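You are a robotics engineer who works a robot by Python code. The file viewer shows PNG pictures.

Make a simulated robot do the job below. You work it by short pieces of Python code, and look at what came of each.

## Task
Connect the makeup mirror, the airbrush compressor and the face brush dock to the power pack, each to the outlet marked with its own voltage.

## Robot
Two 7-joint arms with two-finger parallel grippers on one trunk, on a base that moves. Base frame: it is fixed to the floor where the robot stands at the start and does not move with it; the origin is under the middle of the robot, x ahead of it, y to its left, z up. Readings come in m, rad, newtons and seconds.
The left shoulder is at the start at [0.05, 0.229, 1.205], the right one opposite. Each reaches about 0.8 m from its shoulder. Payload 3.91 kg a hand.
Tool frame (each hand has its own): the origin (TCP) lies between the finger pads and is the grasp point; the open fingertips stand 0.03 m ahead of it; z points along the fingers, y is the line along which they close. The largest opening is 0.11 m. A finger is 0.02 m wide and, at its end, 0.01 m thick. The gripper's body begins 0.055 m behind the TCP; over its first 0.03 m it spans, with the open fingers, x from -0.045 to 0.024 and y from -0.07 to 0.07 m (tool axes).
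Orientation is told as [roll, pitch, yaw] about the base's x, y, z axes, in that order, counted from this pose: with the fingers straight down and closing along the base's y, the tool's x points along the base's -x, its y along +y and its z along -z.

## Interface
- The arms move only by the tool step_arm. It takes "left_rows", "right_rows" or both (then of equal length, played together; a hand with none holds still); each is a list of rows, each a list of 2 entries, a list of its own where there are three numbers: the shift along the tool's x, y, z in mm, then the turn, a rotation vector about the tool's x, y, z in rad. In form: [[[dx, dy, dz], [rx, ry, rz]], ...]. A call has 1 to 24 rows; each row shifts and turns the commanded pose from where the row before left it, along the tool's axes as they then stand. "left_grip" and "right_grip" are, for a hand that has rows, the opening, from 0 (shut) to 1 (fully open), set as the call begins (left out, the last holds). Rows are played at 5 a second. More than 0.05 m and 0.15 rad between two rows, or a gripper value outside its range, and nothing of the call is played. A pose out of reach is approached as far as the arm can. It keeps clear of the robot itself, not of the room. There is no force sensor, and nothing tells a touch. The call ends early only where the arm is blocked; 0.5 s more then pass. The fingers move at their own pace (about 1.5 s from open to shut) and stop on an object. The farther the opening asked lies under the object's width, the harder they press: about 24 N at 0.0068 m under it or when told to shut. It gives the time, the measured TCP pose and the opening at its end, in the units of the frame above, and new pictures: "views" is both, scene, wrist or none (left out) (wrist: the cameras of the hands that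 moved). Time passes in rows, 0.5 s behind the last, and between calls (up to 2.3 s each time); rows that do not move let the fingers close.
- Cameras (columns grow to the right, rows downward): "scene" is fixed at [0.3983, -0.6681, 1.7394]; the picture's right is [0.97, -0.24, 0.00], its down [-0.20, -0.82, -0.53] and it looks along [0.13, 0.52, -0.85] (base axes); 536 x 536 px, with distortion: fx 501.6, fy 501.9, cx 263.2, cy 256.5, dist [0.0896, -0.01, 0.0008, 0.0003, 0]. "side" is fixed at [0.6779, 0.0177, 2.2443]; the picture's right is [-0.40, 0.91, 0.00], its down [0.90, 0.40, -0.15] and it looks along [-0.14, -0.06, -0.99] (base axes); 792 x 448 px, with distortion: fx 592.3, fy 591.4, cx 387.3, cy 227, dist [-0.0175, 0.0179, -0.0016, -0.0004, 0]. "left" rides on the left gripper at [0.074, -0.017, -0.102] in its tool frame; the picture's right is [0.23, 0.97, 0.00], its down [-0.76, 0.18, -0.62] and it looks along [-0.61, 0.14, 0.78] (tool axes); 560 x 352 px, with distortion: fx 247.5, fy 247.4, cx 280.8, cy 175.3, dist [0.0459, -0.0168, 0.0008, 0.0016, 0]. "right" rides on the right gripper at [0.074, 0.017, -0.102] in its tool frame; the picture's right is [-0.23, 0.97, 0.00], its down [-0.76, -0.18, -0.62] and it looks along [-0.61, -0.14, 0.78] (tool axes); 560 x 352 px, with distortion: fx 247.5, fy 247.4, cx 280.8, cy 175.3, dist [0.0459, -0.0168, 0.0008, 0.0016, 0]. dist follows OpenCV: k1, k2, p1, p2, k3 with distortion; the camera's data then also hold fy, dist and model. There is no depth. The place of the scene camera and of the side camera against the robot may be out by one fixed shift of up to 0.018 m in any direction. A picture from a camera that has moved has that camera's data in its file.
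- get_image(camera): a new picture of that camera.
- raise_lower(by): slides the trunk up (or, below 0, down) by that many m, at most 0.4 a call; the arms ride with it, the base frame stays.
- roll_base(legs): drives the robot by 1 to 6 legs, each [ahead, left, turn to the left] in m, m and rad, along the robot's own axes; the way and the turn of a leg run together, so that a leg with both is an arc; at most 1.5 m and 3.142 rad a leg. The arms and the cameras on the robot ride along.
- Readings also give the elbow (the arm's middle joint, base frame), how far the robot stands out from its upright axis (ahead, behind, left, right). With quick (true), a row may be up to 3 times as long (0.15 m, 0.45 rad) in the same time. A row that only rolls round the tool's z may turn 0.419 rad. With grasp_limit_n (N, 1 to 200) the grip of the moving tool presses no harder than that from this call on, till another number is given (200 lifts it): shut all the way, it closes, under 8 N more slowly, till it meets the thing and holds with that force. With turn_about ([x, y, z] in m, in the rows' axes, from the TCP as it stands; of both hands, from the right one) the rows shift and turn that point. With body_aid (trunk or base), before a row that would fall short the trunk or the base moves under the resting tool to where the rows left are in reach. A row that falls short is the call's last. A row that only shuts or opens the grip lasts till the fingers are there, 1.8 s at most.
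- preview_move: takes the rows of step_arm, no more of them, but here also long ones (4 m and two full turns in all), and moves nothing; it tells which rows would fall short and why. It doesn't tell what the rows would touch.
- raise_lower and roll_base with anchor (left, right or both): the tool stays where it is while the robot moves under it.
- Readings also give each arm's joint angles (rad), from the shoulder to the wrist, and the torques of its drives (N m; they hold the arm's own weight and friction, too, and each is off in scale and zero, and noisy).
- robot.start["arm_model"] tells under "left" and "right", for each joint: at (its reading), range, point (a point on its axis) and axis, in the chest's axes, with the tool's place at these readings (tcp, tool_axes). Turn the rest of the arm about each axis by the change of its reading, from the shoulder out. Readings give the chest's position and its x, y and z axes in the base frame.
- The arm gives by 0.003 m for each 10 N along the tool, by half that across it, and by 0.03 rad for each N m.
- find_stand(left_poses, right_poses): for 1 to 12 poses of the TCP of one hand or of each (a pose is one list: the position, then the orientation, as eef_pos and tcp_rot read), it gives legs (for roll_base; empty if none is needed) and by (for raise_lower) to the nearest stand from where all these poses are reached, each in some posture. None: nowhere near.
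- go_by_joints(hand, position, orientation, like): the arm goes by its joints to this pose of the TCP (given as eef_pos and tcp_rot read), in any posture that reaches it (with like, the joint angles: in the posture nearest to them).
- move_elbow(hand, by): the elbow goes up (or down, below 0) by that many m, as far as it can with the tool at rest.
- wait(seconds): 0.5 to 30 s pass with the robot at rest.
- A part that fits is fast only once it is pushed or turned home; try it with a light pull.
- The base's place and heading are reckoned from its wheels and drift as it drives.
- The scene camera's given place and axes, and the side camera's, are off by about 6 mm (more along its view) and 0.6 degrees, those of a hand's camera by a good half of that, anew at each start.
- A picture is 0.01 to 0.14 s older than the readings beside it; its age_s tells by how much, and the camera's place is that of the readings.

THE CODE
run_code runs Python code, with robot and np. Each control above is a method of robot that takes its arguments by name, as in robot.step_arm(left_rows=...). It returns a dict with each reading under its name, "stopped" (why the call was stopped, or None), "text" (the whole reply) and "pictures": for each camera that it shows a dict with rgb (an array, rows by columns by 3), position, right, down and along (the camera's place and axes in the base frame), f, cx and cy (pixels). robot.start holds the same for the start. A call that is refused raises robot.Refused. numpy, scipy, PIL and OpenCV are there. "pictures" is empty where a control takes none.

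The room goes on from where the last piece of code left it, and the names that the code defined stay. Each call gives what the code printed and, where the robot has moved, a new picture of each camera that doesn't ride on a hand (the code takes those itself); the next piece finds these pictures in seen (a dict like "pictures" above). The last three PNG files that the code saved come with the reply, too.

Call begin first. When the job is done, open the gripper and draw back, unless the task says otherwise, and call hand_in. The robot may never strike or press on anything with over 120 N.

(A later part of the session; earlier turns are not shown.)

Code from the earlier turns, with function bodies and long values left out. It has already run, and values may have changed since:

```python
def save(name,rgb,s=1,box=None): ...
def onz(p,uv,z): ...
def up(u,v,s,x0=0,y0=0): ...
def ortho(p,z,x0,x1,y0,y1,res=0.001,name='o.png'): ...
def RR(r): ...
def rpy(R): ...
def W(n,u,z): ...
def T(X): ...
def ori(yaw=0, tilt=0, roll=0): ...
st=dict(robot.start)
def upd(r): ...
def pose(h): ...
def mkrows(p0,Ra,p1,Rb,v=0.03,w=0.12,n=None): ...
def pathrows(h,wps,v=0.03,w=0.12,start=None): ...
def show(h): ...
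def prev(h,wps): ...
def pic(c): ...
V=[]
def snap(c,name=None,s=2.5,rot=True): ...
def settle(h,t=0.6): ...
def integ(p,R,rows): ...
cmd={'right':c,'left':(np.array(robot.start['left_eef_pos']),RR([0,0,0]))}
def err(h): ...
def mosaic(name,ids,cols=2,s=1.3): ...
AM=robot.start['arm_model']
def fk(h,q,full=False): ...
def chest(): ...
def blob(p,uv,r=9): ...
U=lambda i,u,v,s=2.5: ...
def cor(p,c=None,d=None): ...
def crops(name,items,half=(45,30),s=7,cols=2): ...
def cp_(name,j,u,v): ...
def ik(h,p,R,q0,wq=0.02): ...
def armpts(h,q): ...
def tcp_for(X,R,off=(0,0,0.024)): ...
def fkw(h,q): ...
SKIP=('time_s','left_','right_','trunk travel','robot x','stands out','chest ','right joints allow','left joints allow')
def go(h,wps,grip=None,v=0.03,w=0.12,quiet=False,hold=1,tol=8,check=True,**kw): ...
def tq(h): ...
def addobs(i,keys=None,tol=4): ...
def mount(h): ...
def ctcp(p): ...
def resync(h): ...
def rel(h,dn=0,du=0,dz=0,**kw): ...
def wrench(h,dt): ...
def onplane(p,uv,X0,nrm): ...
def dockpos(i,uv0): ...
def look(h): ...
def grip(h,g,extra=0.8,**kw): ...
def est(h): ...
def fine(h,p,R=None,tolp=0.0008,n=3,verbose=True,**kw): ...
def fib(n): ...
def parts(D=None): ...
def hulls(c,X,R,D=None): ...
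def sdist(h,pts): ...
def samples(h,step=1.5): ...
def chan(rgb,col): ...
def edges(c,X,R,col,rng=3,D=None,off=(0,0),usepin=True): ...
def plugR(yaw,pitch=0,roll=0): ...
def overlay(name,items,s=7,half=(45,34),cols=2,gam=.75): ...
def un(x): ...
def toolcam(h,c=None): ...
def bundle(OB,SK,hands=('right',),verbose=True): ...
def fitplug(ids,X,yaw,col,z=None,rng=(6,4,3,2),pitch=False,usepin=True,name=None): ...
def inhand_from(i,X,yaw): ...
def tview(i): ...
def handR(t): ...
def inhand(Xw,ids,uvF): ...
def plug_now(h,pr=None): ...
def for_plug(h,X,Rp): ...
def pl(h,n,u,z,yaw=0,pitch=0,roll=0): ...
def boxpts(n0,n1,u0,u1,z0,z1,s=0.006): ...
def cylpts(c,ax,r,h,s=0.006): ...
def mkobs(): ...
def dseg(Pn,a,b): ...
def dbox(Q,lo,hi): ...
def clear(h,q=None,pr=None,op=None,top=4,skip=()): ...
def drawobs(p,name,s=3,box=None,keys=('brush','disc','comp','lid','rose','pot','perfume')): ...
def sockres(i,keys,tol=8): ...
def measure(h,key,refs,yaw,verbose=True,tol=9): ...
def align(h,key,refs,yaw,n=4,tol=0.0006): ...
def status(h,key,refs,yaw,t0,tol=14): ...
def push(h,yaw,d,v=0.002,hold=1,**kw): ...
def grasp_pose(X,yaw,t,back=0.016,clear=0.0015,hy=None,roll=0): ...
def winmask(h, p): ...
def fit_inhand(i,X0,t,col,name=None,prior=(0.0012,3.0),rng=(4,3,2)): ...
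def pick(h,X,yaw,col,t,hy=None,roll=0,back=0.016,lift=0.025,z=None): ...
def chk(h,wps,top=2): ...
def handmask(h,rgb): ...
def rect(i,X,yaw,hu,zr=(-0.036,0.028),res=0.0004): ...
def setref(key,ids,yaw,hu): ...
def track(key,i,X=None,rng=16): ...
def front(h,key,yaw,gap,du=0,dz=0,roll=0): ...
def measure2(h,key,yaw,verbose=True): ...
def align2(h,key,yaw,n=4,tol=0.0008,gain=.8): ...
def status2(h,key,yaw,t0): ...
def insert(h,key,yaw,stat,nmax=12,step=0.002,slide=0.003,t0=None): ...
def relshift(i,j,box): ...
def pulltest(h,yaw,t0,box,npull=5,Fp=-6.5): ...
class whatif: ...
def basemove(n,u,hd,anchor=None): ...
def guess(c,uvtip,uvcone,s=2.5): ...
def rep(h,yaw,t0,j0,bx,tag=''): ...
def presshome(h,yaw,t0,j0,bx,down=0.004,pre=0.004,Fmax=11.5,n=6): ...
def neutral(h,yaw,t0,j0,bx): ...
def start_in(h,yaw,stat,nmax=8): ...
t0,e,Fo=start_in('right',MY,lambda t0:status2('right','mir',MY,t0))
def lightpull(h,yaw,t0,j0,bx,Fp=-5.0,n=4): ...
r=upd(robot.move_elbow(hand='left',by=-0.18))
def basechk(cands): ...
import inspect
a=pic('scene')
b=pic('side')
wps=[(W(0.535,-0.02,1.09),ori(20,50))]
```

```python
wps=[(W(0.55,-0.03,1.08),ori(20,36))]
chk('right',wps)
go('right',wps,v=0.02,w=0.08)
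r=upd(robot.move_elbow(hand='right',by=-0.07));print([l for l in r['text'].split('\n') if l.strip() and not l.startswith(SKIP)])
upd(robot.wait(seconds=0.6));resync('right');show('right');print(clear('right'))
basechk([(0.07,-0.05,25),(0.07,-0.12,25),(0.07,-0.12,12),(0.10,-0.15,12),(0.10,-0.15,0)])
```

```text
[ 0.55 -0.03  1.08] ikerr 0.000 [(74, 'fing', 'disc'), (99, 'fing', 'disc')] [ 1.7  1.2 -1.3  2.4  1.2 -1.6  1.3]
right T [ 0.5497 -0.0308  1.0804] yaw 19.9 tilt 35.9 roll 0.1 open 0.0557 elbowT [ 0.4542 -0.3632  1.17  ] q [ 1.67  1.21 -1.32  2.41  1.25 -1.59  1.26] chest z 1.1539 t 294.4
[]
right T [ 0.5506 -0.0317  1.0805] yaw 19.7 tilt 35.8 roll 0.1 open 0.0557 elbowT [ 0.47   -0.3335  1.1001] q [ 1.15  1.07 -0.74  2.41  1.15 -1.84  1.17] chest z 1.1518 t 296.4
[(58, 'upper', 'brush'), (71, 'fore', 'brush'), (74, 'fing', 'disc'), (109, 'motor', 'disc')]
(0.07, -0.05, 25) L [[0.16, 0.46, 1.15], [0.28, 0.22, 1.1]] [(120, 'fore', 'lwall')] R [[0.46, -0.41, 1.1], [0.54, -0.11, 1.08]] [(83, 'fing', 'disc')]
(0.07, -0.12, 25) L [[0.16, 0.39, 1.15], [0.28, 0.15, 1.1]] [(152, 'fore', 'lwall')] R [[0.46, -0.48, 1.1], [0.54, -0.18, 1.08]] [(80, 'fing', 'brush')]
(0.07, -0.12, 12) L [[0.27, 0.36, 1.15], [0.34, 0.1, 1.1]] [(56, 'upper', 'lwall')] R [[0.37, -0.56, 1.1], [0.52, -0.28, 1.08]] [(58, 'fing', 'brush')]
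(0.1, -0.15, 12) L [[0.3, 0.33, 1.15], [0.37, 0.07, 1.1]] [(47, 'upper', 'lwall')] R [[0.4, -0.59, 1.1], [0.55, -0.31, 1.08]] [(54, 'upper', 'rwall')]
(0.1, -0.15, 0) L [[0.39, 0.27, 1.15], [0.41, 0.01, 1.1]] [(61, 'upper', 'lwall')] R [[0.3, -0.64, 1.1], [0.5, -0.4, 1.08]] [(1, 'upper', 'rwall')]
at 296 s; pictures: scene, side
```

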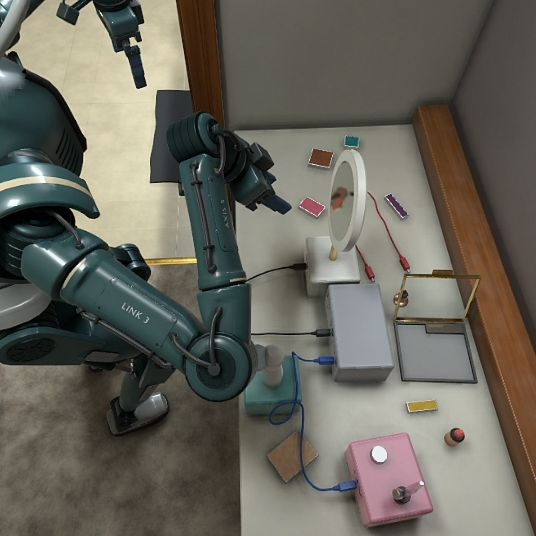

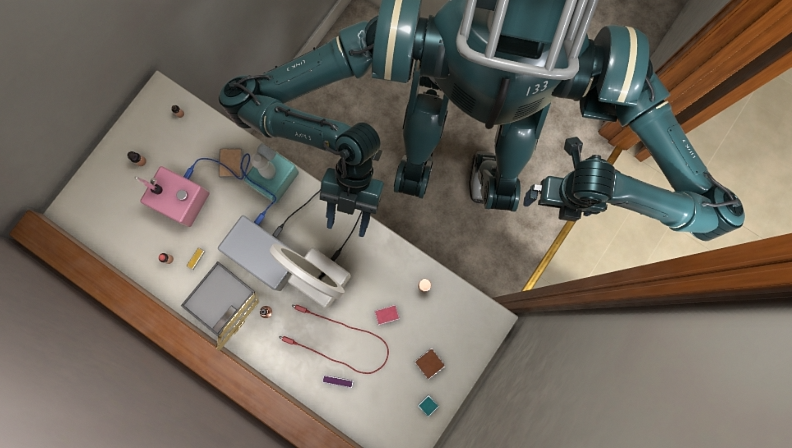

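```python
print(AM['left'].keys())
def pathchk(h,wps,q=None,start=None,verbose=True):
    q=np.array(st[h+'_joint angles'] if q is None else q);cp,cR=chest();a,B=fk(h,q);p0,Ra=(cp+cR@a,cR@B) if start is None else start;out=[]
    for p,R in wps:
        rows=mkrows(p0,Ra,p,R,v=0.05,w=0.3);cur=(p0,Ra);w=[];emax=0
        for r in rows:
            cur=integ(*cur,[r]);q,e=ik(h,*cur,q);w+=clear(h,q=q,pr=cur,top=2,op=0.04);emax=max(e,emax)
        if verbose: print('  ',np.round(T(p),3),'ik %.3f'%emax,sorted(set(w))[:2],np.round(q,1),'elb',np.round(armpts(h,q)[0],2))
        p0,Ra=p,R
    return q
path=[(W(0.55,0.1,1.08),ori(15,20)),(W(0.73,0.19,0.95),ori(15,12)),(W(0.74,0.194,0.831),ori(15,12)),(W(0.74,0.16,1.12),ori(15,20)),(W(0.55,0.1,1.12),ori(15,20)),(W(0.55,-0.1,0.85),ori(15,10))]
for cand in [(0.10,-0.15,5),(0.10,-0.17,10),(0.13,-0.13,3),(0.14,-0.17,8)]:
    basechk([cand])
    with whatif(*cand): pathchk('left',path)
```

```text
dict_keys(['at', 'range', 'point', 'axis', 'slides', 'tcp', 'tool_axes'])
(0.1, -0.15, 5) L [[0.35, 0.3, 1.15], [0.39, 0.03, 1.1]] [(41, 'upper', 'lwall')] R [[0.34, -0.62, 1.1], [0.52, -0.37, 1.08]] [(21, 'upper', 'rwall')]
   [0.55 0.1  1.08] ik 0.000 [(31, 'upper', 'lwall'), (32, 'upper', 'lwall')] [ 1.5  0.8 -1.1  2.  -1.8  1.8 -1.9] elb [0.33 0.32 1.15]
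   [0.73 0.19 0.95] ik 0.000 [(32, 'upper', 'lwall'), (36, 'upper', 'lwall')] [ 1.4  0.5 -1.3  0.9 -1.9  1.5 -2.6] elb [0.4  0.24 1.11]
   [0.74  0.194 0.831] ik 0.000 [(77, 'carr', 'table'), (80, 'body', 'disc')] [ 1.3  0.4 -1.3  0.6 -2.   1.2 -2.7] elb [0.41 0.2  1.07]
   [0.74 0.16 1.12] ik 0.000 [(58, 'cam', 'disc'), (59, 'cam', 'disc')] [ 1.7  0.4 -1.2  0.9 -1.9  1.7 -2.6] elb [0.41 0.22 1.19]
   [0.55 0.1  1.12] ik 0.000 [(33, 'upper', 'lwall'), (40, 'upper', 'lwall')] [ 1.6  0.8 -1.1  1.9 -1.7  1.9 -1.9] elb [0.34 0.31 1.17]
   [ 0.55 -0.1   0.85] ik 0.000 [(40, 'upper', 'lwall'), (52, 'upper', 'lwall')] [ 1.2  0.3 -1.5  1.6 -2.1  1.6 -1.6] elb [0.41 0.17 1.04]
(0.1, -0.17, 10) L [[0.31, 0.3, 1.15], [0.37, 0.04, 1.1]] [(57, 'upper', 'lwall')] R [[0.39, -0.62, 1.1], [0.54, -0.35, 1.08]] [(24, 'upper', 'rwall')]
   [0.55 0.1  1.08] ik 0.000 [(56, 'upper', 'lwall'), (69, 'fore', 'lwall')] [ 1.5  0.7 -1.2  1.9 -1.8  1.8 -2. ] elb [0.31 0.3  1.15]
   [0.73 0.19 0.95] ik 0.000 [(40, 'body', 'disc'), (43, 'carr', 'disc')] [ 1.5  0.3 -1.3  0.6 -1.9  1.4 -2.8] elb [0.39 0.19 1.12]
   [0.74  0.194 0.831] ik 0.060 [(75, 'fore', 'disc'), (76, 'fore', 'disc')] [ 1.3  0.1 -1.3  0.2 -1.9  1.1 -3. ] elb [0.41 0.13 1.08]
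   [0.74 0.16 1.12] ik 0.000 [(58, 'cam', 'disc'), (59, 'cam', 'disc')] [ 1.7  0.3 -1.3  0.6 -1.9  1.6 -2.7] elb [0.39 0.18 1.21]
   [0.55 0.1  1.12] ik 0.000 [(49, 'fing', 'disc'), (58, 'fing', 'disc')] [ 1.7  0.7 -1.2  1.8 -1.7  1.8 -2. ] elb [0.31 0.3  1.18]
   [ 0.55 -0.1   0.85] ik 0.000 [(56, 'fing', 'mirbase'), (58, 'motor', 'mirbase')] [ 1.3  0.2 -1.5  1.6 -2.1  1.5 -1.7] elb [0.39 0.16 1.06]
(0.13, -0.13, 3) L [[0.4, 0.31, 1.15], [0.43, 0.04, 1.1]] [(26, 'upper', 'lwall')] R [[0.36, -0.61, 1.1], [0.54, -0.36, 1.08]] [(32, 'upper', 'rwall')]
   [0.55 0.1  1.08] ik 0.000 [(-1, 'upper', 'lwall'), (5, 'upper', 'lwall')] [ 1.5  0.9 -1.1  2.1 -1.8  1.9 -1.8] elb [0.37 0.34 1.15]
   [0.73 0.19 0.95] ik 0.000 [(-1, 'upper', 'lwall'), (2, 'upper', 'lwall')] [ 1.4  0.7 -1.2  1.2 -1.9  1.5 -2.5] elb [0.41 0.29 1.11]
   [0.74  0.194 0.831] ik 0.000 [(53, 'upper', 'lwall'), (60, 'upper', 'lwall')] [ 1.2  0.6 -1.3  1.  -2.   1.3 -2.5] elb [0.42 0.26 1.06]
   [0.74 0.16 1.12] ik 0.000 [(52, 'upper', 'lwall'), (54, 'upper', 'lwall')] [ 1.6  0.6 -1.2  1.2 -1.9  1.7 -2.4] elb [0.43 0.27 1.18]
   [0.55 0.1  1.12] ik 0.000 [(5, 'upper', 'lwall'), (12, 'upper', 'lwall')] [ 1.6  0.8 -1.1  2.  -1.7  2.  -1.8] elb [0.38 0.33 1.17]
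   [ 0.55 -0.1   0.85] ik 0.000 [(19, 'upper', 'lwall'), (32, 'fore', 'lwall')] [ 1.2  0.3 -1.5  1.7 -2.1  1.6 -1.5] elb [0.44 0.18 1.04]
(0.14, -0.17, 8) L [[0.37, 0.29, 1.15], [0.42, 0.03, 1.1]] [(45, 'upper', 'lwall')] R [[0.41, -0.63, 1.1], [0.57, -0.36, 1.08]] [(15, 'upper', 'rwall')]
   [0.55 0.1  1.08] ik 0.000 [(28, 'upper', 'lwall'), (30, 'upper', 'lwall')] [ 1.5  0.9 -1.1  2.1 -1.8  1.9 -1.9] elb [0.34 0.32 1.14]
   [0.73 0.19 0.95] ik 0.000 [(30, 'upper', 'lwall'), (33, 'upper', 'lwall')] [ 1.4  0.6 -1.2  1.1 -1.9  1.5 -2.6] elb [0.4  0.25 1.11]
   [0.74  0.194 0.831] ik 0.000 [(77, 'carr', 'table'), (80, 'body', 'disc')] [ 1.2  0.5 -1.3  0.8 -2.   1.3 -2.7] elb [0.41 0.22 1.06]
   [0.74 0.16 1.12] ik 0.000 [(58, 'cam', 'disc'), (59, 'cam', 'disc')] [ 1.7  0.5 -1.2  1.1 -1.9  1.7 -2.5] elb [0.42 0.23 1.18]
   [0.55 0.1  1.12] ik 0.000 [(30, 'upper', 'lwall'), (37, 'upper', 'lwall')] [ 1.6  0.8 -1.1  2.  -1.7  1.9 -1.9] elb [0.35 0.31 1.16]
   [ 0.55 -0.1   0.85] ik 0.000 [(37, 'upper', 'lwall'), (49, 'upper', 'lwall')] [ 1.2  0.3 -1.5  1.8 -2.1  1.6 -1.6] elb [0.42 0.18 1.03]
at 296 s; pictures: none, as the robot has not moved
```

```python
basemove(0.07,-0.12,12)
print(clear('left'),clear('right'))
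```

```text
[[-0.07004856756549244, -0.12720006355372157, 0.0], [0.0, 0.0, -0.23024415075403484]]
None []
chest [ 0.0699 -0.1175  1.153 ] 11.712574792022616
right T [ 0.5137 -0.2807  1.0813] yaw 6.2 tilt 35.8 roll 0.1 open 0.0557 elbowT [ 0.3685 -0.562   1.0979] q [ 1.15  1.07 -0.74  2.41  1.15 -1.84  1.17] chest z 1.153 t 299.9
left T [0.3368 0.0983 1.1014] yaw 11.7 tilt -0.0 roll -0.1 open 0.1099 elbowT [0.2691 0.357  1.1537] q [ 1.54  0.73 -0.99  2.25 -1.22  2.02 -1.55] chest z 1.153 t 299.9
[(54, 'upper', 'lwall'), (67, 'fore', 'lwall'), (231, 'fing', 'lwall'), (233, 'carr', 'lwall')] [(60, 'fing', 'brush'), (85, 'upper', 'rwall'), (98, 'fore', 'rwall'), (127, 'carr', 'brush')]
at 300 s; pictures: scene, side
```

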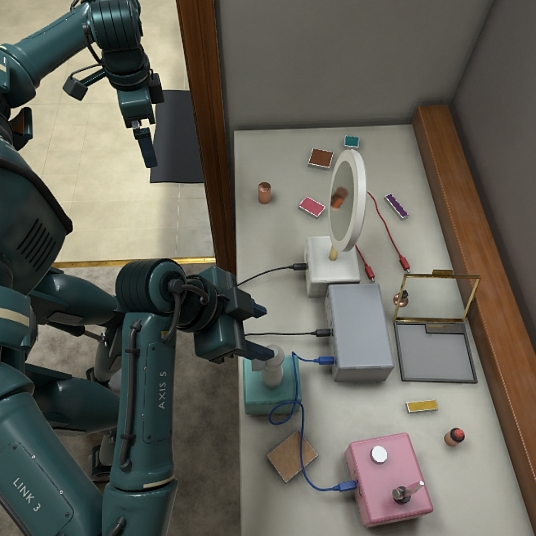

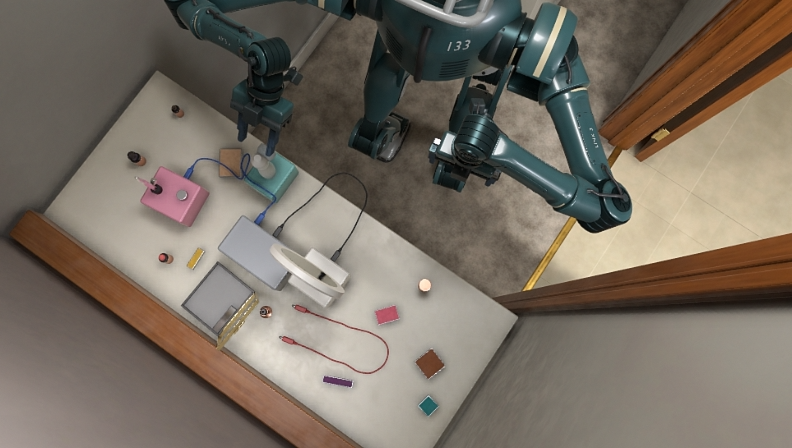

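```python
wps=[(W(0.52,-0.19,1.09),ori(12,36))]
chk('right',wps);go('right',wps,v=0.02,w=0.08)
wps=[(W(0.50,0.08,1.04),ori(15,25))]
chk('left',wps);go('left',wps,v=0.02,w=0.08,grip=0.4)
r=upd(robot.move_elbow(hand='left',by=-0.05));print([l for l in r['text'].split('\n') if l.strip() and not l.startswith(SKIP)])
upd(robot.wait(seconds=0.6));cmd['left']=pose('left');show('left');show('right')
i=look('left');save('a.png',V[i]['rgb'],2.5)
for cand in [(0.10,-0.15,5),(0.11,-0.14,3),(0.11,-0.15,0)]:
    basechk([cand])
    with whatif(*cand): pathchk('left',path)
```

```text
[ 0.52 -0.19  1.09] ikerr 0.000 [(62, 'fing', 'brush'), (65, 'fing', 'brush')] [ 1.3  0.7 -0.9  2.3  1.1 -1.9  1.2]
right T [ 0.5198 -0.188   1.0911] yaw 12.2 tilt 35.9 roll -0.3 open 0.0557 elbowT [ 0.4309 -0.4904  1.1367] q [ 1.46  0.8  -1.09  2.3   1.13 -1.82  1.31] chest z 1.1554 t 301.3
[0.5  0.08 1.04] ikerr 0.000 [(43, 'upper', 'lwall'), (45, 'upper', 'lwall')] [ 1.5  0.6 -1.3  2.  -2.   1.8 -1.8]
left T [0.5005 0.08   1.0389] yaw 15.0 tilt 24.9 roll 0.2 open 0.0444 elbowT [0.2993 0.3298 1.1704] q [ 1.64  0.61 -1.45  2.01 -1.88  1.64 -1.72] chest z 1.1511 t 303.6
[]
left T [0.5003 0.0799 1.0389] yaw 15.0 tilt 24.9 roll 0.2 open 0.0444 elbowT [0.3024 0.323  1.1324] q [ 1.48  0.58 -1.26  2.01 -1.98  1.78 -1.77] chest z 1.1505 t 305.0
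right T [ 0.5187 -0.189   1.0908] yaw 12.2 tilt 35.9 roll -0.2 open 0.0557 elbowT [ 0.4303 -0.4943  1.1421] q [ 1.48  0.81 -1.1   2.29  1.15 -1.81  1.31] chest z 1.1505 t 305.0
(0.1, -0.15, 5) L [[0.38, 0.26, 1.13], [0.55, -0.0, 1.04]] [(76, 'upper', 'lwall')] R [[0.41, -0.56, 1.14], [0.54, -0.27, 1.09]] [(69, 'fing', 'brush')]
   [0.55 0.1  1.08] ik 0.000 [(30, 'upper', 'lwall'), (39, 'upper', 'lwall')] [ 1.5  0.8 -1.1  2.  -1.8  1.8 -1.9] elb [0.33 0.32 1.15]
   [0.73 0.19 0.95] ik 0.000 [(32, 'upper', 'lwall'), (36, 'upper', 'lwall')] [ 1.4  0.5 -1.3  0.9 -1.9  1.5 -2.6] elb [0.4  0.24 1.11]
   [0.74  0.194 0.831] ik 0.000 [(77, 'carr', 'table'), (80, 'body', 'disc')] [ 1.3  0.4 -1.3  0.6 -1.9  1.2 -2.7] elb [0.41 0.2  1.07]
   [0.74 0.16 1.12] ik 0.000 [(58, 'cam', 'disc'), (59, 'cam', 'disc')] [ 1.7  0.4 -1.2  0.9 -1.9  1.6 -2.6] elb [0.41 0.22 1.19]
   [0.55 0.1  1.12] ik 0.000 [(33, 'upper', 'lwall'), (40, 'upper', 'lwall')] [ 1.6  0.8 -1.1  1.9 -1.7  1.9 -1.9] elb [0.34 0.31 1.17]
   [ 0.55 -0.1   0.85] ik 0.000 [(40, 'upper', 'lwall'), (52, 'upper', 'lwall')] [ 1.2  0.3 -1.5  1.6 -2.1  1.6 -1.6] elb [0.41 0.17 1.04]
(0.11, -0.14, 3) L [[0.41, 0.26, 1.13], [0.57, -0.01, 1.04]] [(65, 'fing', 'disc')] R [[0.41, -0.57, 1.14], [0.54, -0.28, 1.09]] [(69, 'fing', 'brush')]
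   [0.55 0.1  1.08] ik 0.000 [(14, 'upper', 'lwall'), (27, 'fore', 'lwall')] [ 1.5  0.9 -1.1  2.  -1.8  1.9 -1.9] elb [0.35 0.33 1.15]
   [0.73 0.19 0.95] ik 0.000 [(15, 'upper', 'lwall'), (19, 'upper', 'lwall')] [ 1.4  0.6 -1.3  1.  -1.9  1.5 -2.5] elb [0.4  0.26 1.11]
   [0.74  0.194 0.831] ik 0.000 [(77, 'carr', 'table'), (78, 'upper', 'lwall')] [ 1.2  0.5 -1.3  0.8 -2.   1.3 -2.6] elb [0.41 0.23 1.06]
   [0.74 0.16 1.12] ik 0.000 [(58, 'cam', 'disc'), (59, 'cam', 'disc')] [ 1.7  0.5 -1.2  1.  -1.9  1.7 -2.5] elb [0.42 0.24 1.19]
   [0.55 0.1  1.12] ik 0.000 [(18, 'upper', 'lwall'), (25, 'upper', 'lwall')] [ 1.6  0.8 -1.1  2.  -1.7  1.9 -1.9] elb [0.36 0.32 1.17]
   [ 0.55 -0.1   0.85] ik 0.000 [(27, 'upper', 'lwall'), (40, 'fore', 'lwall')] [ 1.2  0.3 -1.5  1.7 -2.1  1.6 -1.6] elb [0.43 0.18 1.04]
(0.11, -0.15, 0) L [[0.43, 0.23, 1.13], [0.57, -0.04, 1.04]] [(61, 'fing', 'disc')] R [[0.39, -0.59, 1.14], [0.54, -0.31, 1.09]] [(55, 'upper', 'rwall')]
   [0.55 0.1  1.08] ik 0.000 [(16, 'upper', 'lwall'), (29, 'fore', 'lwall')] [ 1.5  1.  -1.1  2.1 -1.8  1.9 -1.9] elb [0.35 0.33 1.15]
   [0.73 0.19 0.95] ik 0.000 [(16, 'upper', 'lwall'), (20, 'upper', 'lwall')] [ 1.4  0.7 -1.2  1.1 -1.9  1.5 -2.5] elb [0.4  0.27 1.11]
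   [0.74  0.194 0.831] ik 0.000 [(75, 'upper', 'lwall'), (77, 'carr', 'table')] [ 1.2  0.6 -1.3  0.9 -2.   1.3 -2.6] elb [0.41 0.24 1.06]
   [0.74 0.16 1.12] ik 0.000 [(58, 'cam', 'disc'), (59, 'cam', 'disc')] [ 1.7  0.6 -1.2  1.1 -1.9  1.7 -2.5] elb [0.42 0.25 1.18]
   [0.55 0.1  1.12] ik 0.000 [(19, 'upper', 'lwall'), (26, 'upper', 'lwall')] [ 1.6  0.9 -1.1  2.  -1.7  1.9 -1.9] elb [0.36 0.32 1.17]
   [ 0.55 -0.1   0.85] ik 0.000 [(28, 'upper', 'lwall'), (41, 'fore', 'lwall')] [ 1.2  0.4 -1.5  1.8 -2.1  1.6 -1.5] elb [0.43 0.18 1.04]
at 305 s; pictures: scene, side, a.png
```

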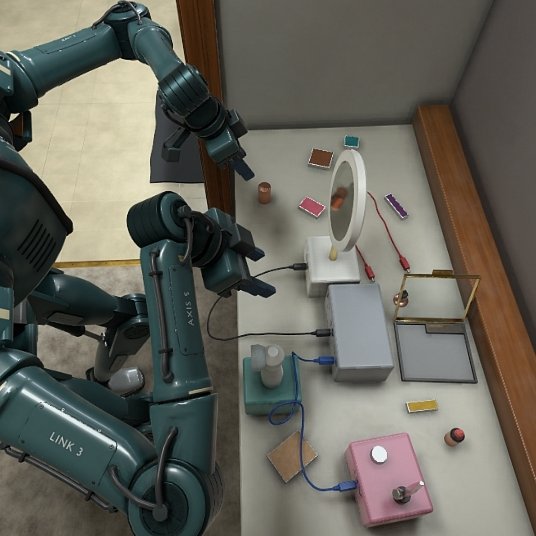

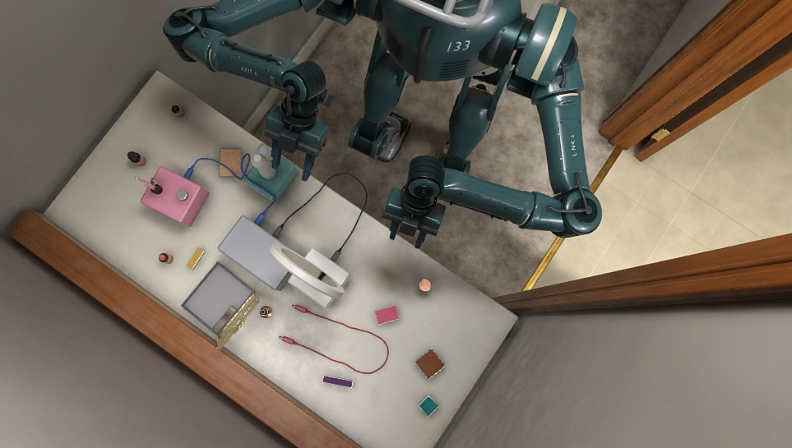

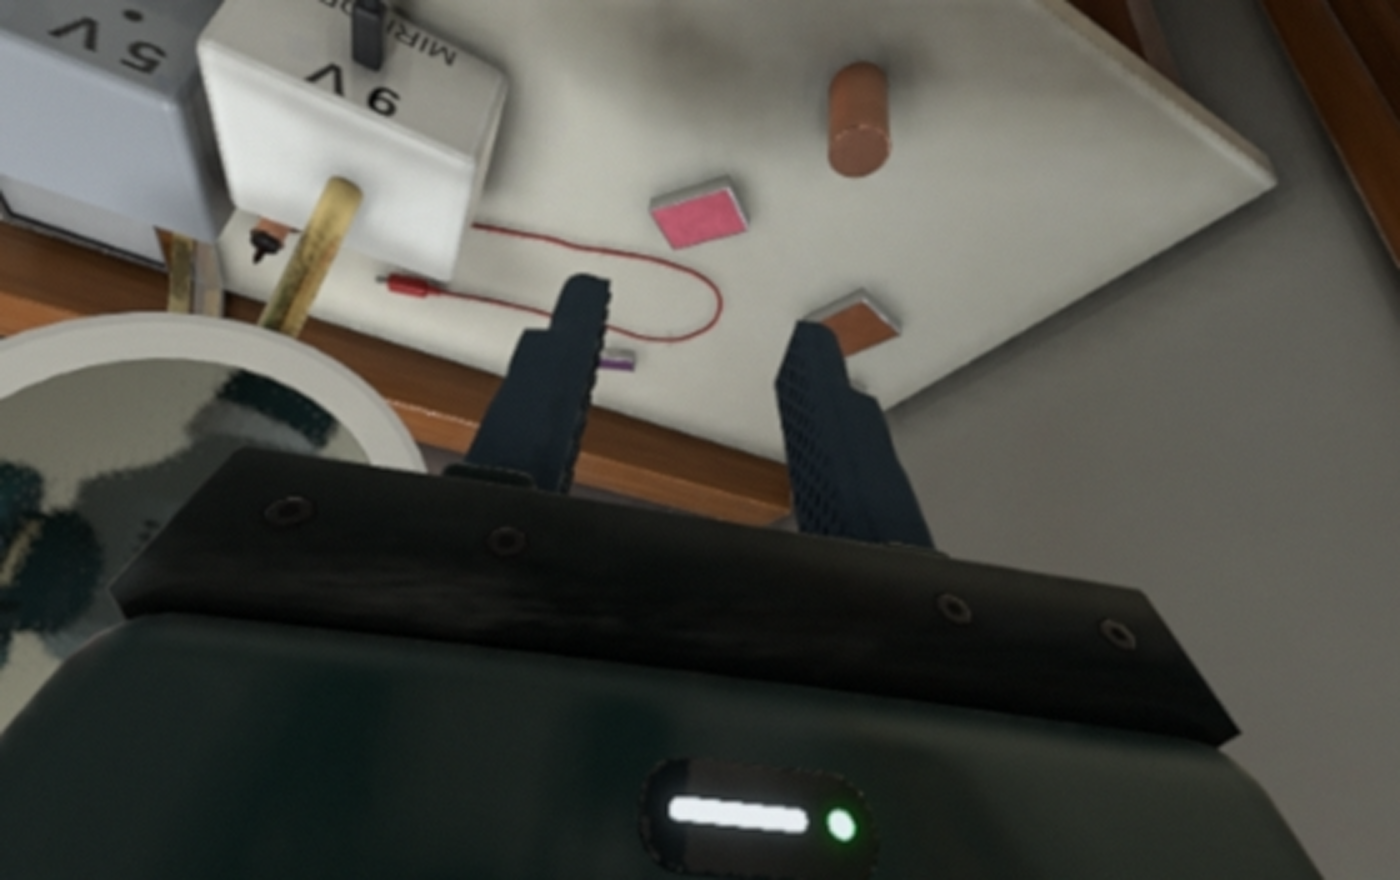

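```python
path=[(W(0.60,0.1,1.04),ori(15,20)),(W(0.68,0.17,0.97),ori(15,15)),(W(0.73,0.19,0.93),ori(15,12)),(W(0.74,0.194,0.831),ori(15,12)),(W(0.74,0.16,1.12),ori(15,20)),(W(0.55,0.08,1.12),ori(15,20)),(W(0.55,-0.1,0.85),ori(15,10))]
for cand in [(0.115,-0.18,5)]:
    basechk([(0.115,-0.18,11.7),cand])
    with whatif(*cand): pathchk('left',path)
basemove(0.115,-0.18,5)
print(clear('left'),clear('right'))
i=look('left')
```

```text
(0.115, -0.18, 11.7) L [[0.35, 0.26, 1.13], [0.55, 0.02, 1.04]] [(79, 'upper', 'lwall')] R [[0.48, -0.56, 1.14], [0.56, -0.25, 1.09]] [(71, 'fing', 'brush')]
(0.115, -0.18, 5) L [[0.4, 0.23, 1.13], [0.57, -0.03, 1.04]] [(64, 'fing', 'disc')] R [[0.43, -0.59, 1.14], [0.55, -0.3, 1.09]] [(50, 'upper', 'rwall')]
   [0.6  0.1  1.04] ik 0.000 [(41, 'fing', 'disc'), (48, 'body', 'disc')] [ 1.5  0.9 -1.2  1.8 -1.9  1.7 -2.1] elb [0.34 0.29 1.13]
   [0.68 0.17 0.97] ik 0.000 [(27, 'body', 'disc'), (30, 'carr', 'disc')] [ 1.4  0.8 -1.2  1.4 -1.9  1.5 -2.4] elb [0.36 0.27 1.11]
   [0.73 0.19 0.93] ik 0.000 [(62, 'body', 'disc'), (72, 'wrist', 'disc')] [ 1.4  0.6 -1.3  0.9 -1.9  1.4 -2.6] elb [0.4  0.23 1.1 ]
   [0.74  0.194 0.831] ik 0.000 [(77, 'carr', 'table'), (80, 'body', 'table')] [ 1.2  0.5 -1.3  0.7 -1.9  1.2 -2.7] elb [0.41 0.2  1.06]
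   [0.74 0.16 1.12] ik 0.000 [(58, 'cam', 'disc'), (59, 'cam', 'disc')] [ 1.7  0.5 -1.2  1.  -1.9  1.7 -2.6] elb [0.41 0.22 1.19]
   [0.55 0.08 1.12] ik 0.000 [(40, 'fing', 'disc'), (43, 'fing', 'disc')] [ 1.6  0.9 -1.1  2.  -1.7  1.9 -1.9] elb [0.34 0.29 1.17]
   [ 0.55 -0.1   0.85] ik 0.000 [(55, 'upper', 'lwall'), (56, 'fing', 'mirbase')] [ 1.2  0.4 -1.5  1.7 -2.1  1.6 -1.6] elb [0.41 0.17 1.04]
[[0.03292349011895378, -0.07075441236615956, 0.0], [0.0, 0.0, -0.11715653140716824]]
None []
chest [ 0.1161 -0.1806  1.1506] 5.016602346440466
right T [ 0.5537 -0.305   1.0908] yaw 5.5 tilt 35.9 roll -0.2 open 0.0557 elbowT [ 0.429  -0.5953  1.1383] q [ 1.48  0.81 -1.1   2.29  1.15 -1.81  1.31] chest z 1.1506 t 307.8
left T [ 0.5655 -0.0351  1.0394] yaw 8.3 tilt 24.9 roll 0.2 open 0.0444 elbowT [0.4017 0.229  1.132 ] q [ 1.48  0.58 -1.26  2.01 -1.98  1.78 -1.77] chest z 1.1506 t 307.8
[(63, 'fing', 'disc'), (78, 'motor', 'disc'), (92, 'body', 'disc'), (97, 'carr', 'disc')] [(50, 'upper', 'rwall'), (63, 'fore', 'rwall'), (69, 'fing', 'brush'), (131, 'body', 'brush')]
at 308 s; pictures: scene, side
```

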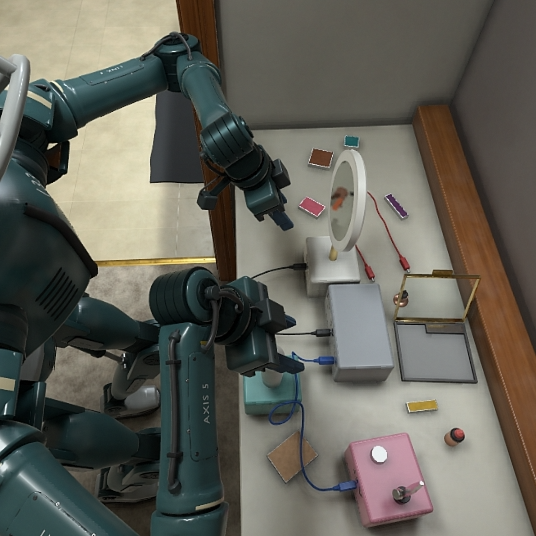

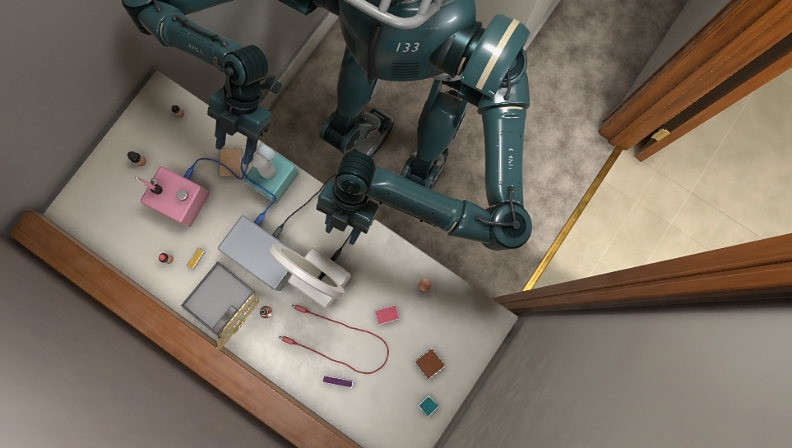

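```python
wps=[(W(0.57,0.08,1.0),ori(15,20)),(W(0.62,0.17,0.96),ori(15,15)),(W(0.68,0.195,0.94),ori(15,12)),(W(0.73,0.195,0.91),ori(15,12))]
chk('left',wps)
for w_ in wps:
    go('left',[w_],v=0.02,w=0.08);c=clear('left',top=2);print(c);i=look('left')
    if c[0][0]<22: print('halt');break
save('a.png',V[i]['rgb'],2.5)
```

```text
[0.57 0.08 1.  ] ikerr 0.000 [(47, 'upper', 'lwall'), (54, 'upper', 'lwall')] [ 1.4  0.9 -1.2  2.  -1.9  1.7 -1.9]
[0.62 0.17 0.96] ikerr 0.000 [(46, 'upper', 'lwall'), (47, 'upper', 'lwall')] [ 1.3  1.  -1.2  1.7 -1.9  1.5 -2.3]
[0.68  0.195 0.94 ] ikerr 0.000 [(50, 'upper', 'lwall'), (62, 'upper', 'lwall')] [ 1.3  0.8 -1.3  1.3 -1.9  1.5 -2.5]
[0.73  0.195 0.91 ] ikerr 0.000 [(79, 'upper', 'lwall'), (80, 'body', 'disc')] [ 1.3  0.6 -1.3  0.9 -1.9  1.4 -2.7]
left T [0.5723 0.0817 1.0007] yaw 14.8 tilt 19.9 roll 0.2 open 0.0444 elbowT [0.3301 0.2985 1.1163] q [ 1.38  0.89 -1.24  1.99 -1.94  1.67 -1.95] chest z 1.1506 t 309.8
[(47, 'upper', 'lwall'), (60, 'fore', 'lwall')]
left T [0.6218 0.1698 0.9598] yaw 14.8 tilt 15.0 roll 0.0 open 0.0444 elbowT [0.3173 0.3081 1.1081] q [ 1.32  0.94 -1.25  1.66 -1.9   1.53 -2.3 ] chest z 1.1506 t 311.6
[(47, 'upper', 'lwall'), (60, 'fore', 'lwall')]
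left T [0.6798 0.1958 0.9412] yaw 14.9 tilt 11.9 roll 0.1 open 0.0444 elbowT [0.3566 0.2738 1.1056] q [ 1.34  0.78 -1.26  1.27 -1.89  1.49 -2.52] chest z 1.1506 t 312.9
[(62, 'upper', 'lwall'), (75, 'fore', 'lwall')]
left T [0.7305 0.1938 0.9101] yaw 14.9 tilt 12.0 roll 0.1 open 0.0444 elbowT [0.3966 0.2244 1.0962] q [ 1.35  0.58 -1.28  0.91 -1.92  1.4  -2.66] chest z 1.1506 t 314.1
[(82, 'body', 'disc'), (83, 'fore', 'disc')]
at 314 s; pictures: scene, side, a.png
```

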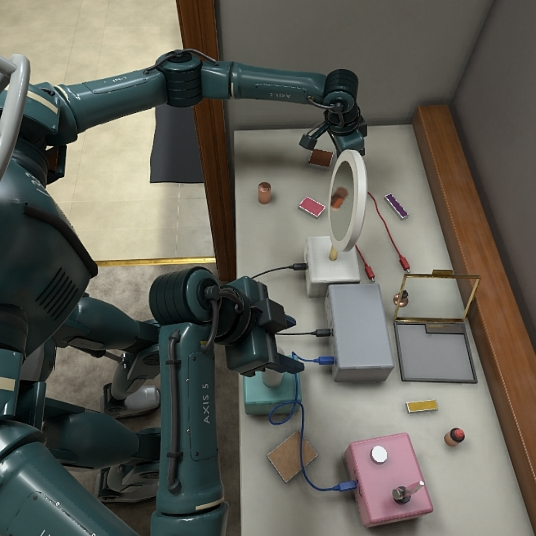

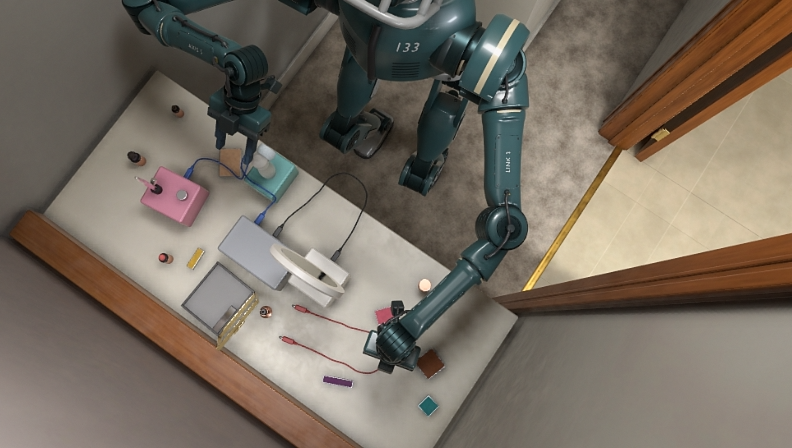

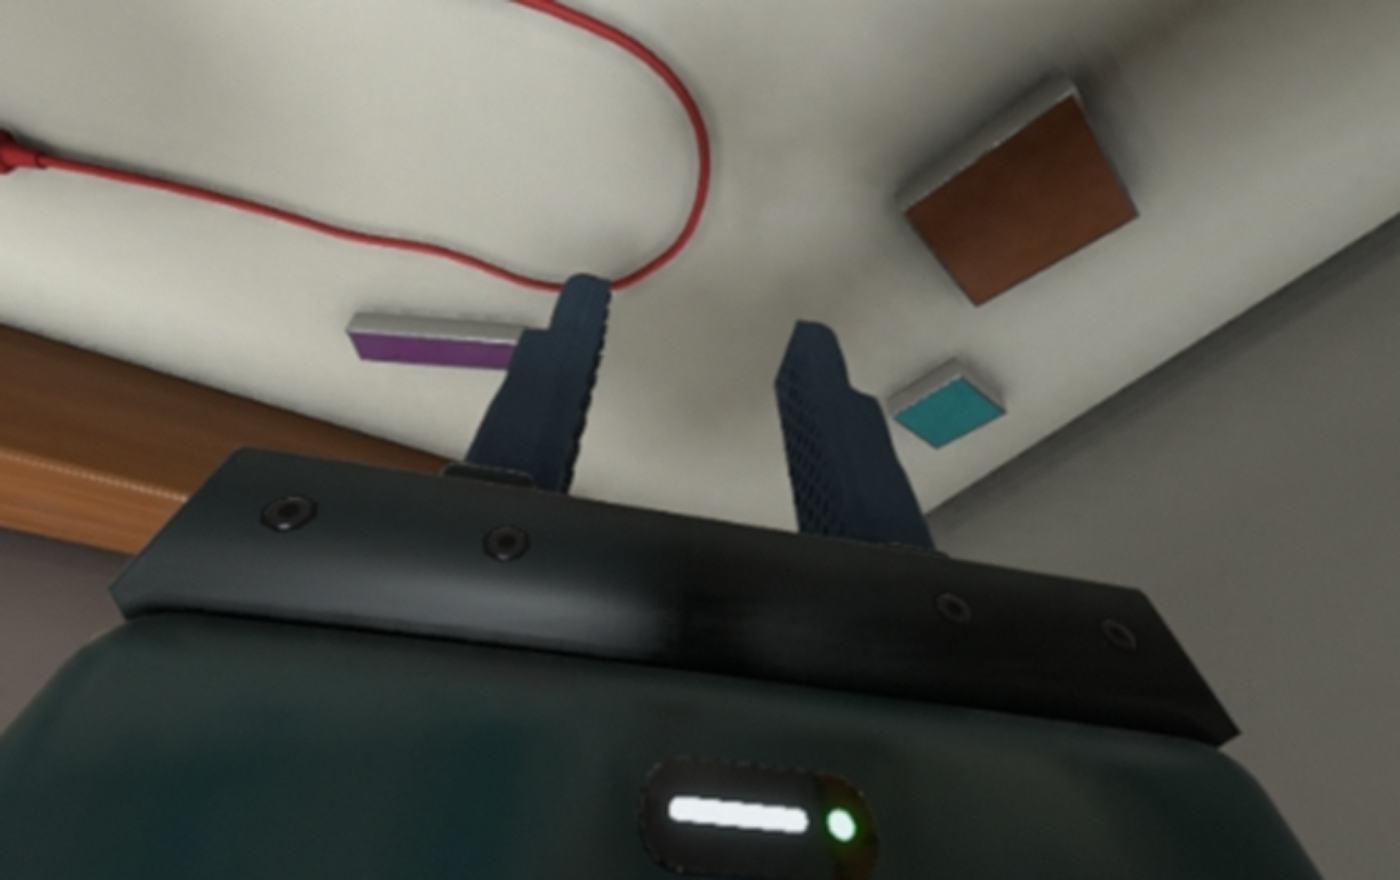

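```python
mount('left')
c=V[i]
for uv in [(530,2),(600,28),(660,68),(693,110),(705,160),(698,210),(675,252),(625,283),(540,285),(430,247),(200,193),(45,161)]:
    print(uv,T(onz(c,up(*uv,2.5),0.803)))
go('left',[(W(0.738,0.194,0.862),ori(15,12))],v=0.015);i=look('left');save('a.png',V[i]['rgb'],2.5)
```

```text
[ 0.0739 -0.0175 -0.1005] [0.0007 0.0009 0.0008] [0.0016 0.0015 0.0016]
(530, 2) [0.7184 0.1307 0.803 ]
(600, 28) [0.715  0.1488 0.803 ]
(660, 68) [0.716  0.1669 0.803 ]
(693, 110) [0.7213 0.1799 0.803 ]
(705, 160) [0.7326 0.1898 0.803 ]
(698, 210) [0.7484 0.1956 0.803 ]
(675, 252) [0.7665 0.1958 0.803 ]
(625, 283) [0.7875 0.1853 0.803 ]
(540, 285) [0.8043 0.1579 0.803 ]
(430, 247) [0.808 0.119 0.803]
(200, 193) [0.8252 0.0483 0.803 ]
(45, 161) [0.8374 0.0044 0.803 ]
left T [0.7388 0.1943 0.8605] yaw 15.0 tilt 12.0 roll 0.1 open 0.0444 elbowT [0.4037 0.2113 1.0757] q [ 1.29  0.52 -1.3   0.78 -1.92  1.29 -2.71] chest z 1.1506 t 315.5
at 315 s; pictures: scene, side, a.png
```

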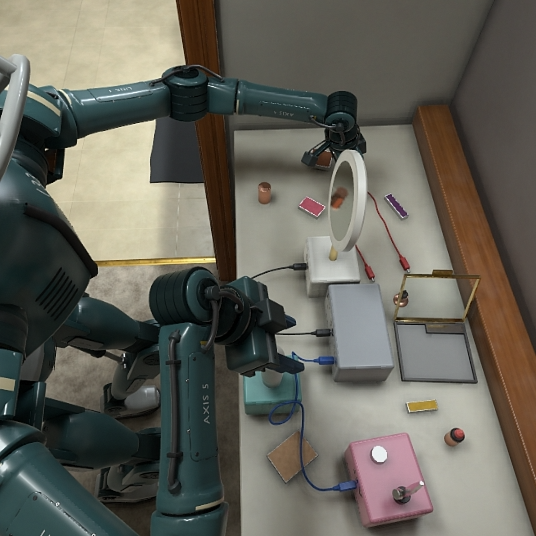

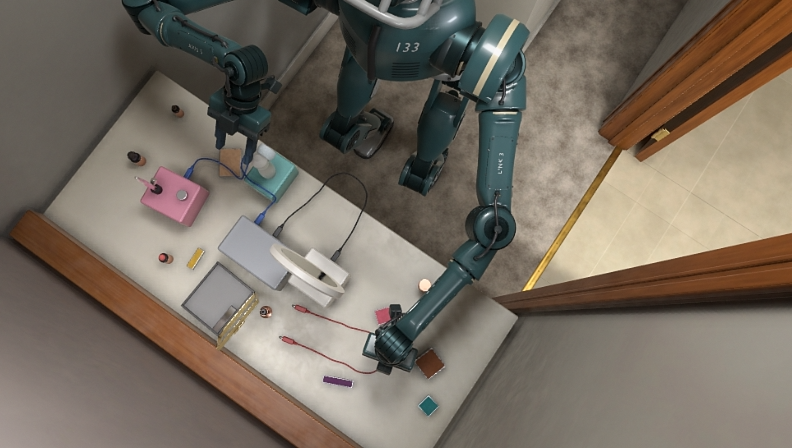

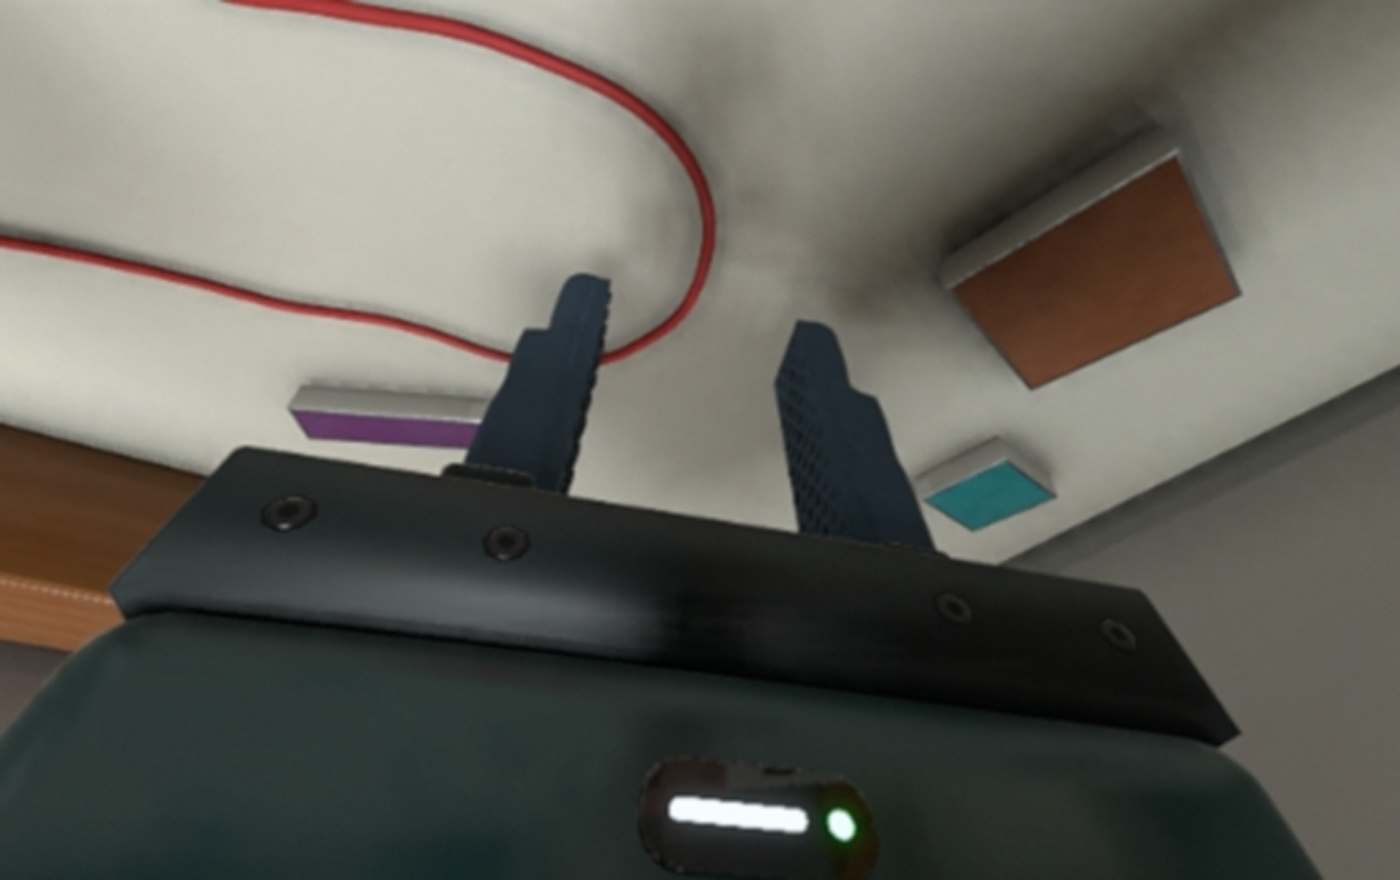

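```python
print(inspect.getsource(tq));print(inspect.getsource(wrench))
R=ori(13,5);tip=W(0.748,0.195,0.8015+0.006)
chk('left',[(tip-R[:,2]*0.03,R)])
go('left',[(tip-R[:,2]*0.03,R)],v=0.008,w=0.04,hold=2,grip=0.25)
fine('left',tip-R[:,2]*0.03,R,n=2,tolp=0.001)
t0=tq('left')
for k in range(3):
    rel('left',dz=-0.0018,v=0.002,hold=2,quiet=True)
    print(T(est('left')[0]),T(cmd['left'][0]),wrench('left',tq('left')-t0))
i=look('left');save('a.png',V[i]['rgb'],6,box=(200,60,360,190))
```

```text
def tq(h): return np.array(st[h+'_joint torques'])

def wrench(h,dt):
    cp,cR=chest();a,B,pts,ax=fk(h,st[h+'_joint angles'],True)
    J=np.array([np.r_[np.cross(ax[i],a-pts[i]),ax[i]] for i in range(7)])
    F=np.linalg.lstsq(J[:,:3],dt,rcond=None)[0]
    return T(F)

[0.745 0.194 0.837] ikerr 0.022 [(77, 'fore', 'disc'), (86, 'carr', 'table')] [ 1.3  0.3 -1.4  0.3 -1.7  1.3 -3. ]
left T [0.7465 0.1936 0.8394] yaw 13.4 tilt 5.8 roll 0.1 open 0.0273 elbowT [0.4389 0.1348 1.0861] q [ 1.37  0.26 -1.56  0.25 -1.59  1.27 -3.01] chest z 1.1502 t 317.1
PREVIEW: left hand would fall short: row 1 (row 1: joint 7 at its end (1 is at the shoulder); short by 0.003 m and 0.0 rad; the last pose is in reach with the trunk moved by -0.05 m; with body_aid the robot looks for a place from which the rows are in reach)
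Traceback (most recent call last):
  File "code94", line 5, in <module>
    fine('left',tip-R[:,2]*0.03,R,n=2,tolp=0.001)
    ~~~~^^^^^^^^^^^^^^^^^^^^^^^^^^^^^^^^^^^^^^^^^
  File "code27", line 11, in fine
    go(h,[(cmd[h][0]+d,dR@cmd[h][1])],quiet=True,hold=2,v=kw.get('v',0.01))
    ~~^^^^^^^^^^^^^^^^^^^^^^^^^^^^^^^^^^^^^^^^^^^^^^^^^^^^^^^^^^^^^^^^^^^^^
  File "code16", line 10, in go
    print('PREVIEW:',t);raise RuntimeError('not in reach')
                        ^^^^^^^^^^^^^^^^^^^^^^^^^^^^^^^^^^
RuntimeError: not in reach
at 318 s; pictures: scene, side
```

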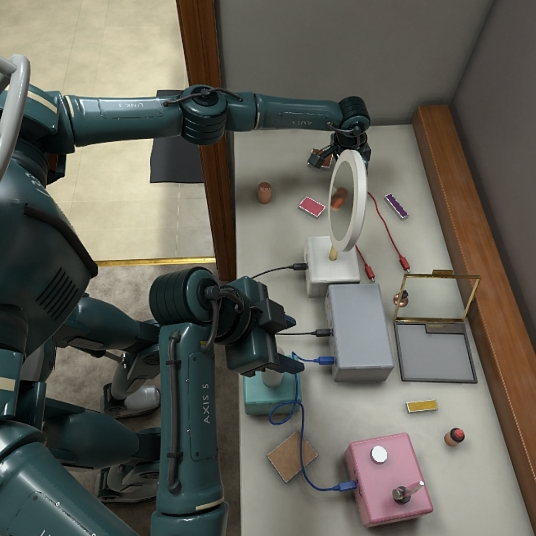

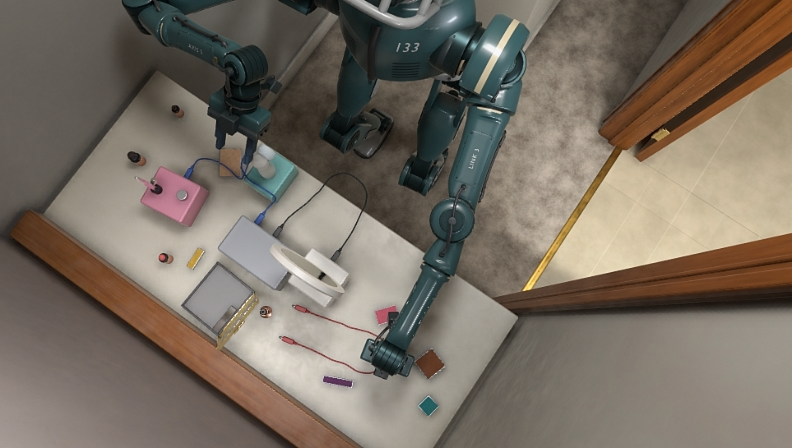

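```python
cmd['left']=pose('left')
R=ori(20,10);tip=W(0.744,0.194,0.8025+0.006)
chk('left',[(tip-R[:,2]*0.03,R)])
go('left',[(tip-R[:,2]*0.03,R)],v=0.008,w=0.03,hold=2)
fine('left',tip-R[:,2]*0.03,R,n=2,tolp=0.001)
t0=tq('left')
for k in range(3):
    rel('left',dz=-0.0018,v=0.002,hold=2,quiet=True)
    print(T(est('left')[0]),T(cmd['left'][0]),wrench('left',tq('left')-t0))
i=look('left');save('a.png',V[i]['rgb'],6,box=(200,60,360,190))
```

```text
[0.739 0.192 0.838] ikerr 0.000 [(82, 'fore', 'disc'), (85, 'carr', 'table')] [ 1.4  0.5 -1.6  0.7 -1.7  1.2 -2.7]
left T [0.7396 0.1923 0.8381] yaw 20.0 tilt 9.9 roll 0.1 open 0.0273 elbowT [0.4164 0.1936 1.0925] q [ 1.37  0.45 -1.61  0.64 -1.66  1.2  -2.67] chest z 1.1502 t 319.6
fine 0 [0.4111 0.1525 0.2319] [ 0.0485  0.2078 -0.0493]
[0.7397 0.1925 0.8364] [0.7391 0.1922 0.8362] [-1.3614  0.1968  1.0873]
[0.7393 0.1926 0.8347] [0.7391 0.1922 0.8344] [-0.4849 -0.1742  0.2732]
[0.7389 0.1927 0.832 ] [0.7391 0.1922 0.8326] [-0.614   0.1835  0.5429]
at 322 s; pictures: scene, side, a.png
```

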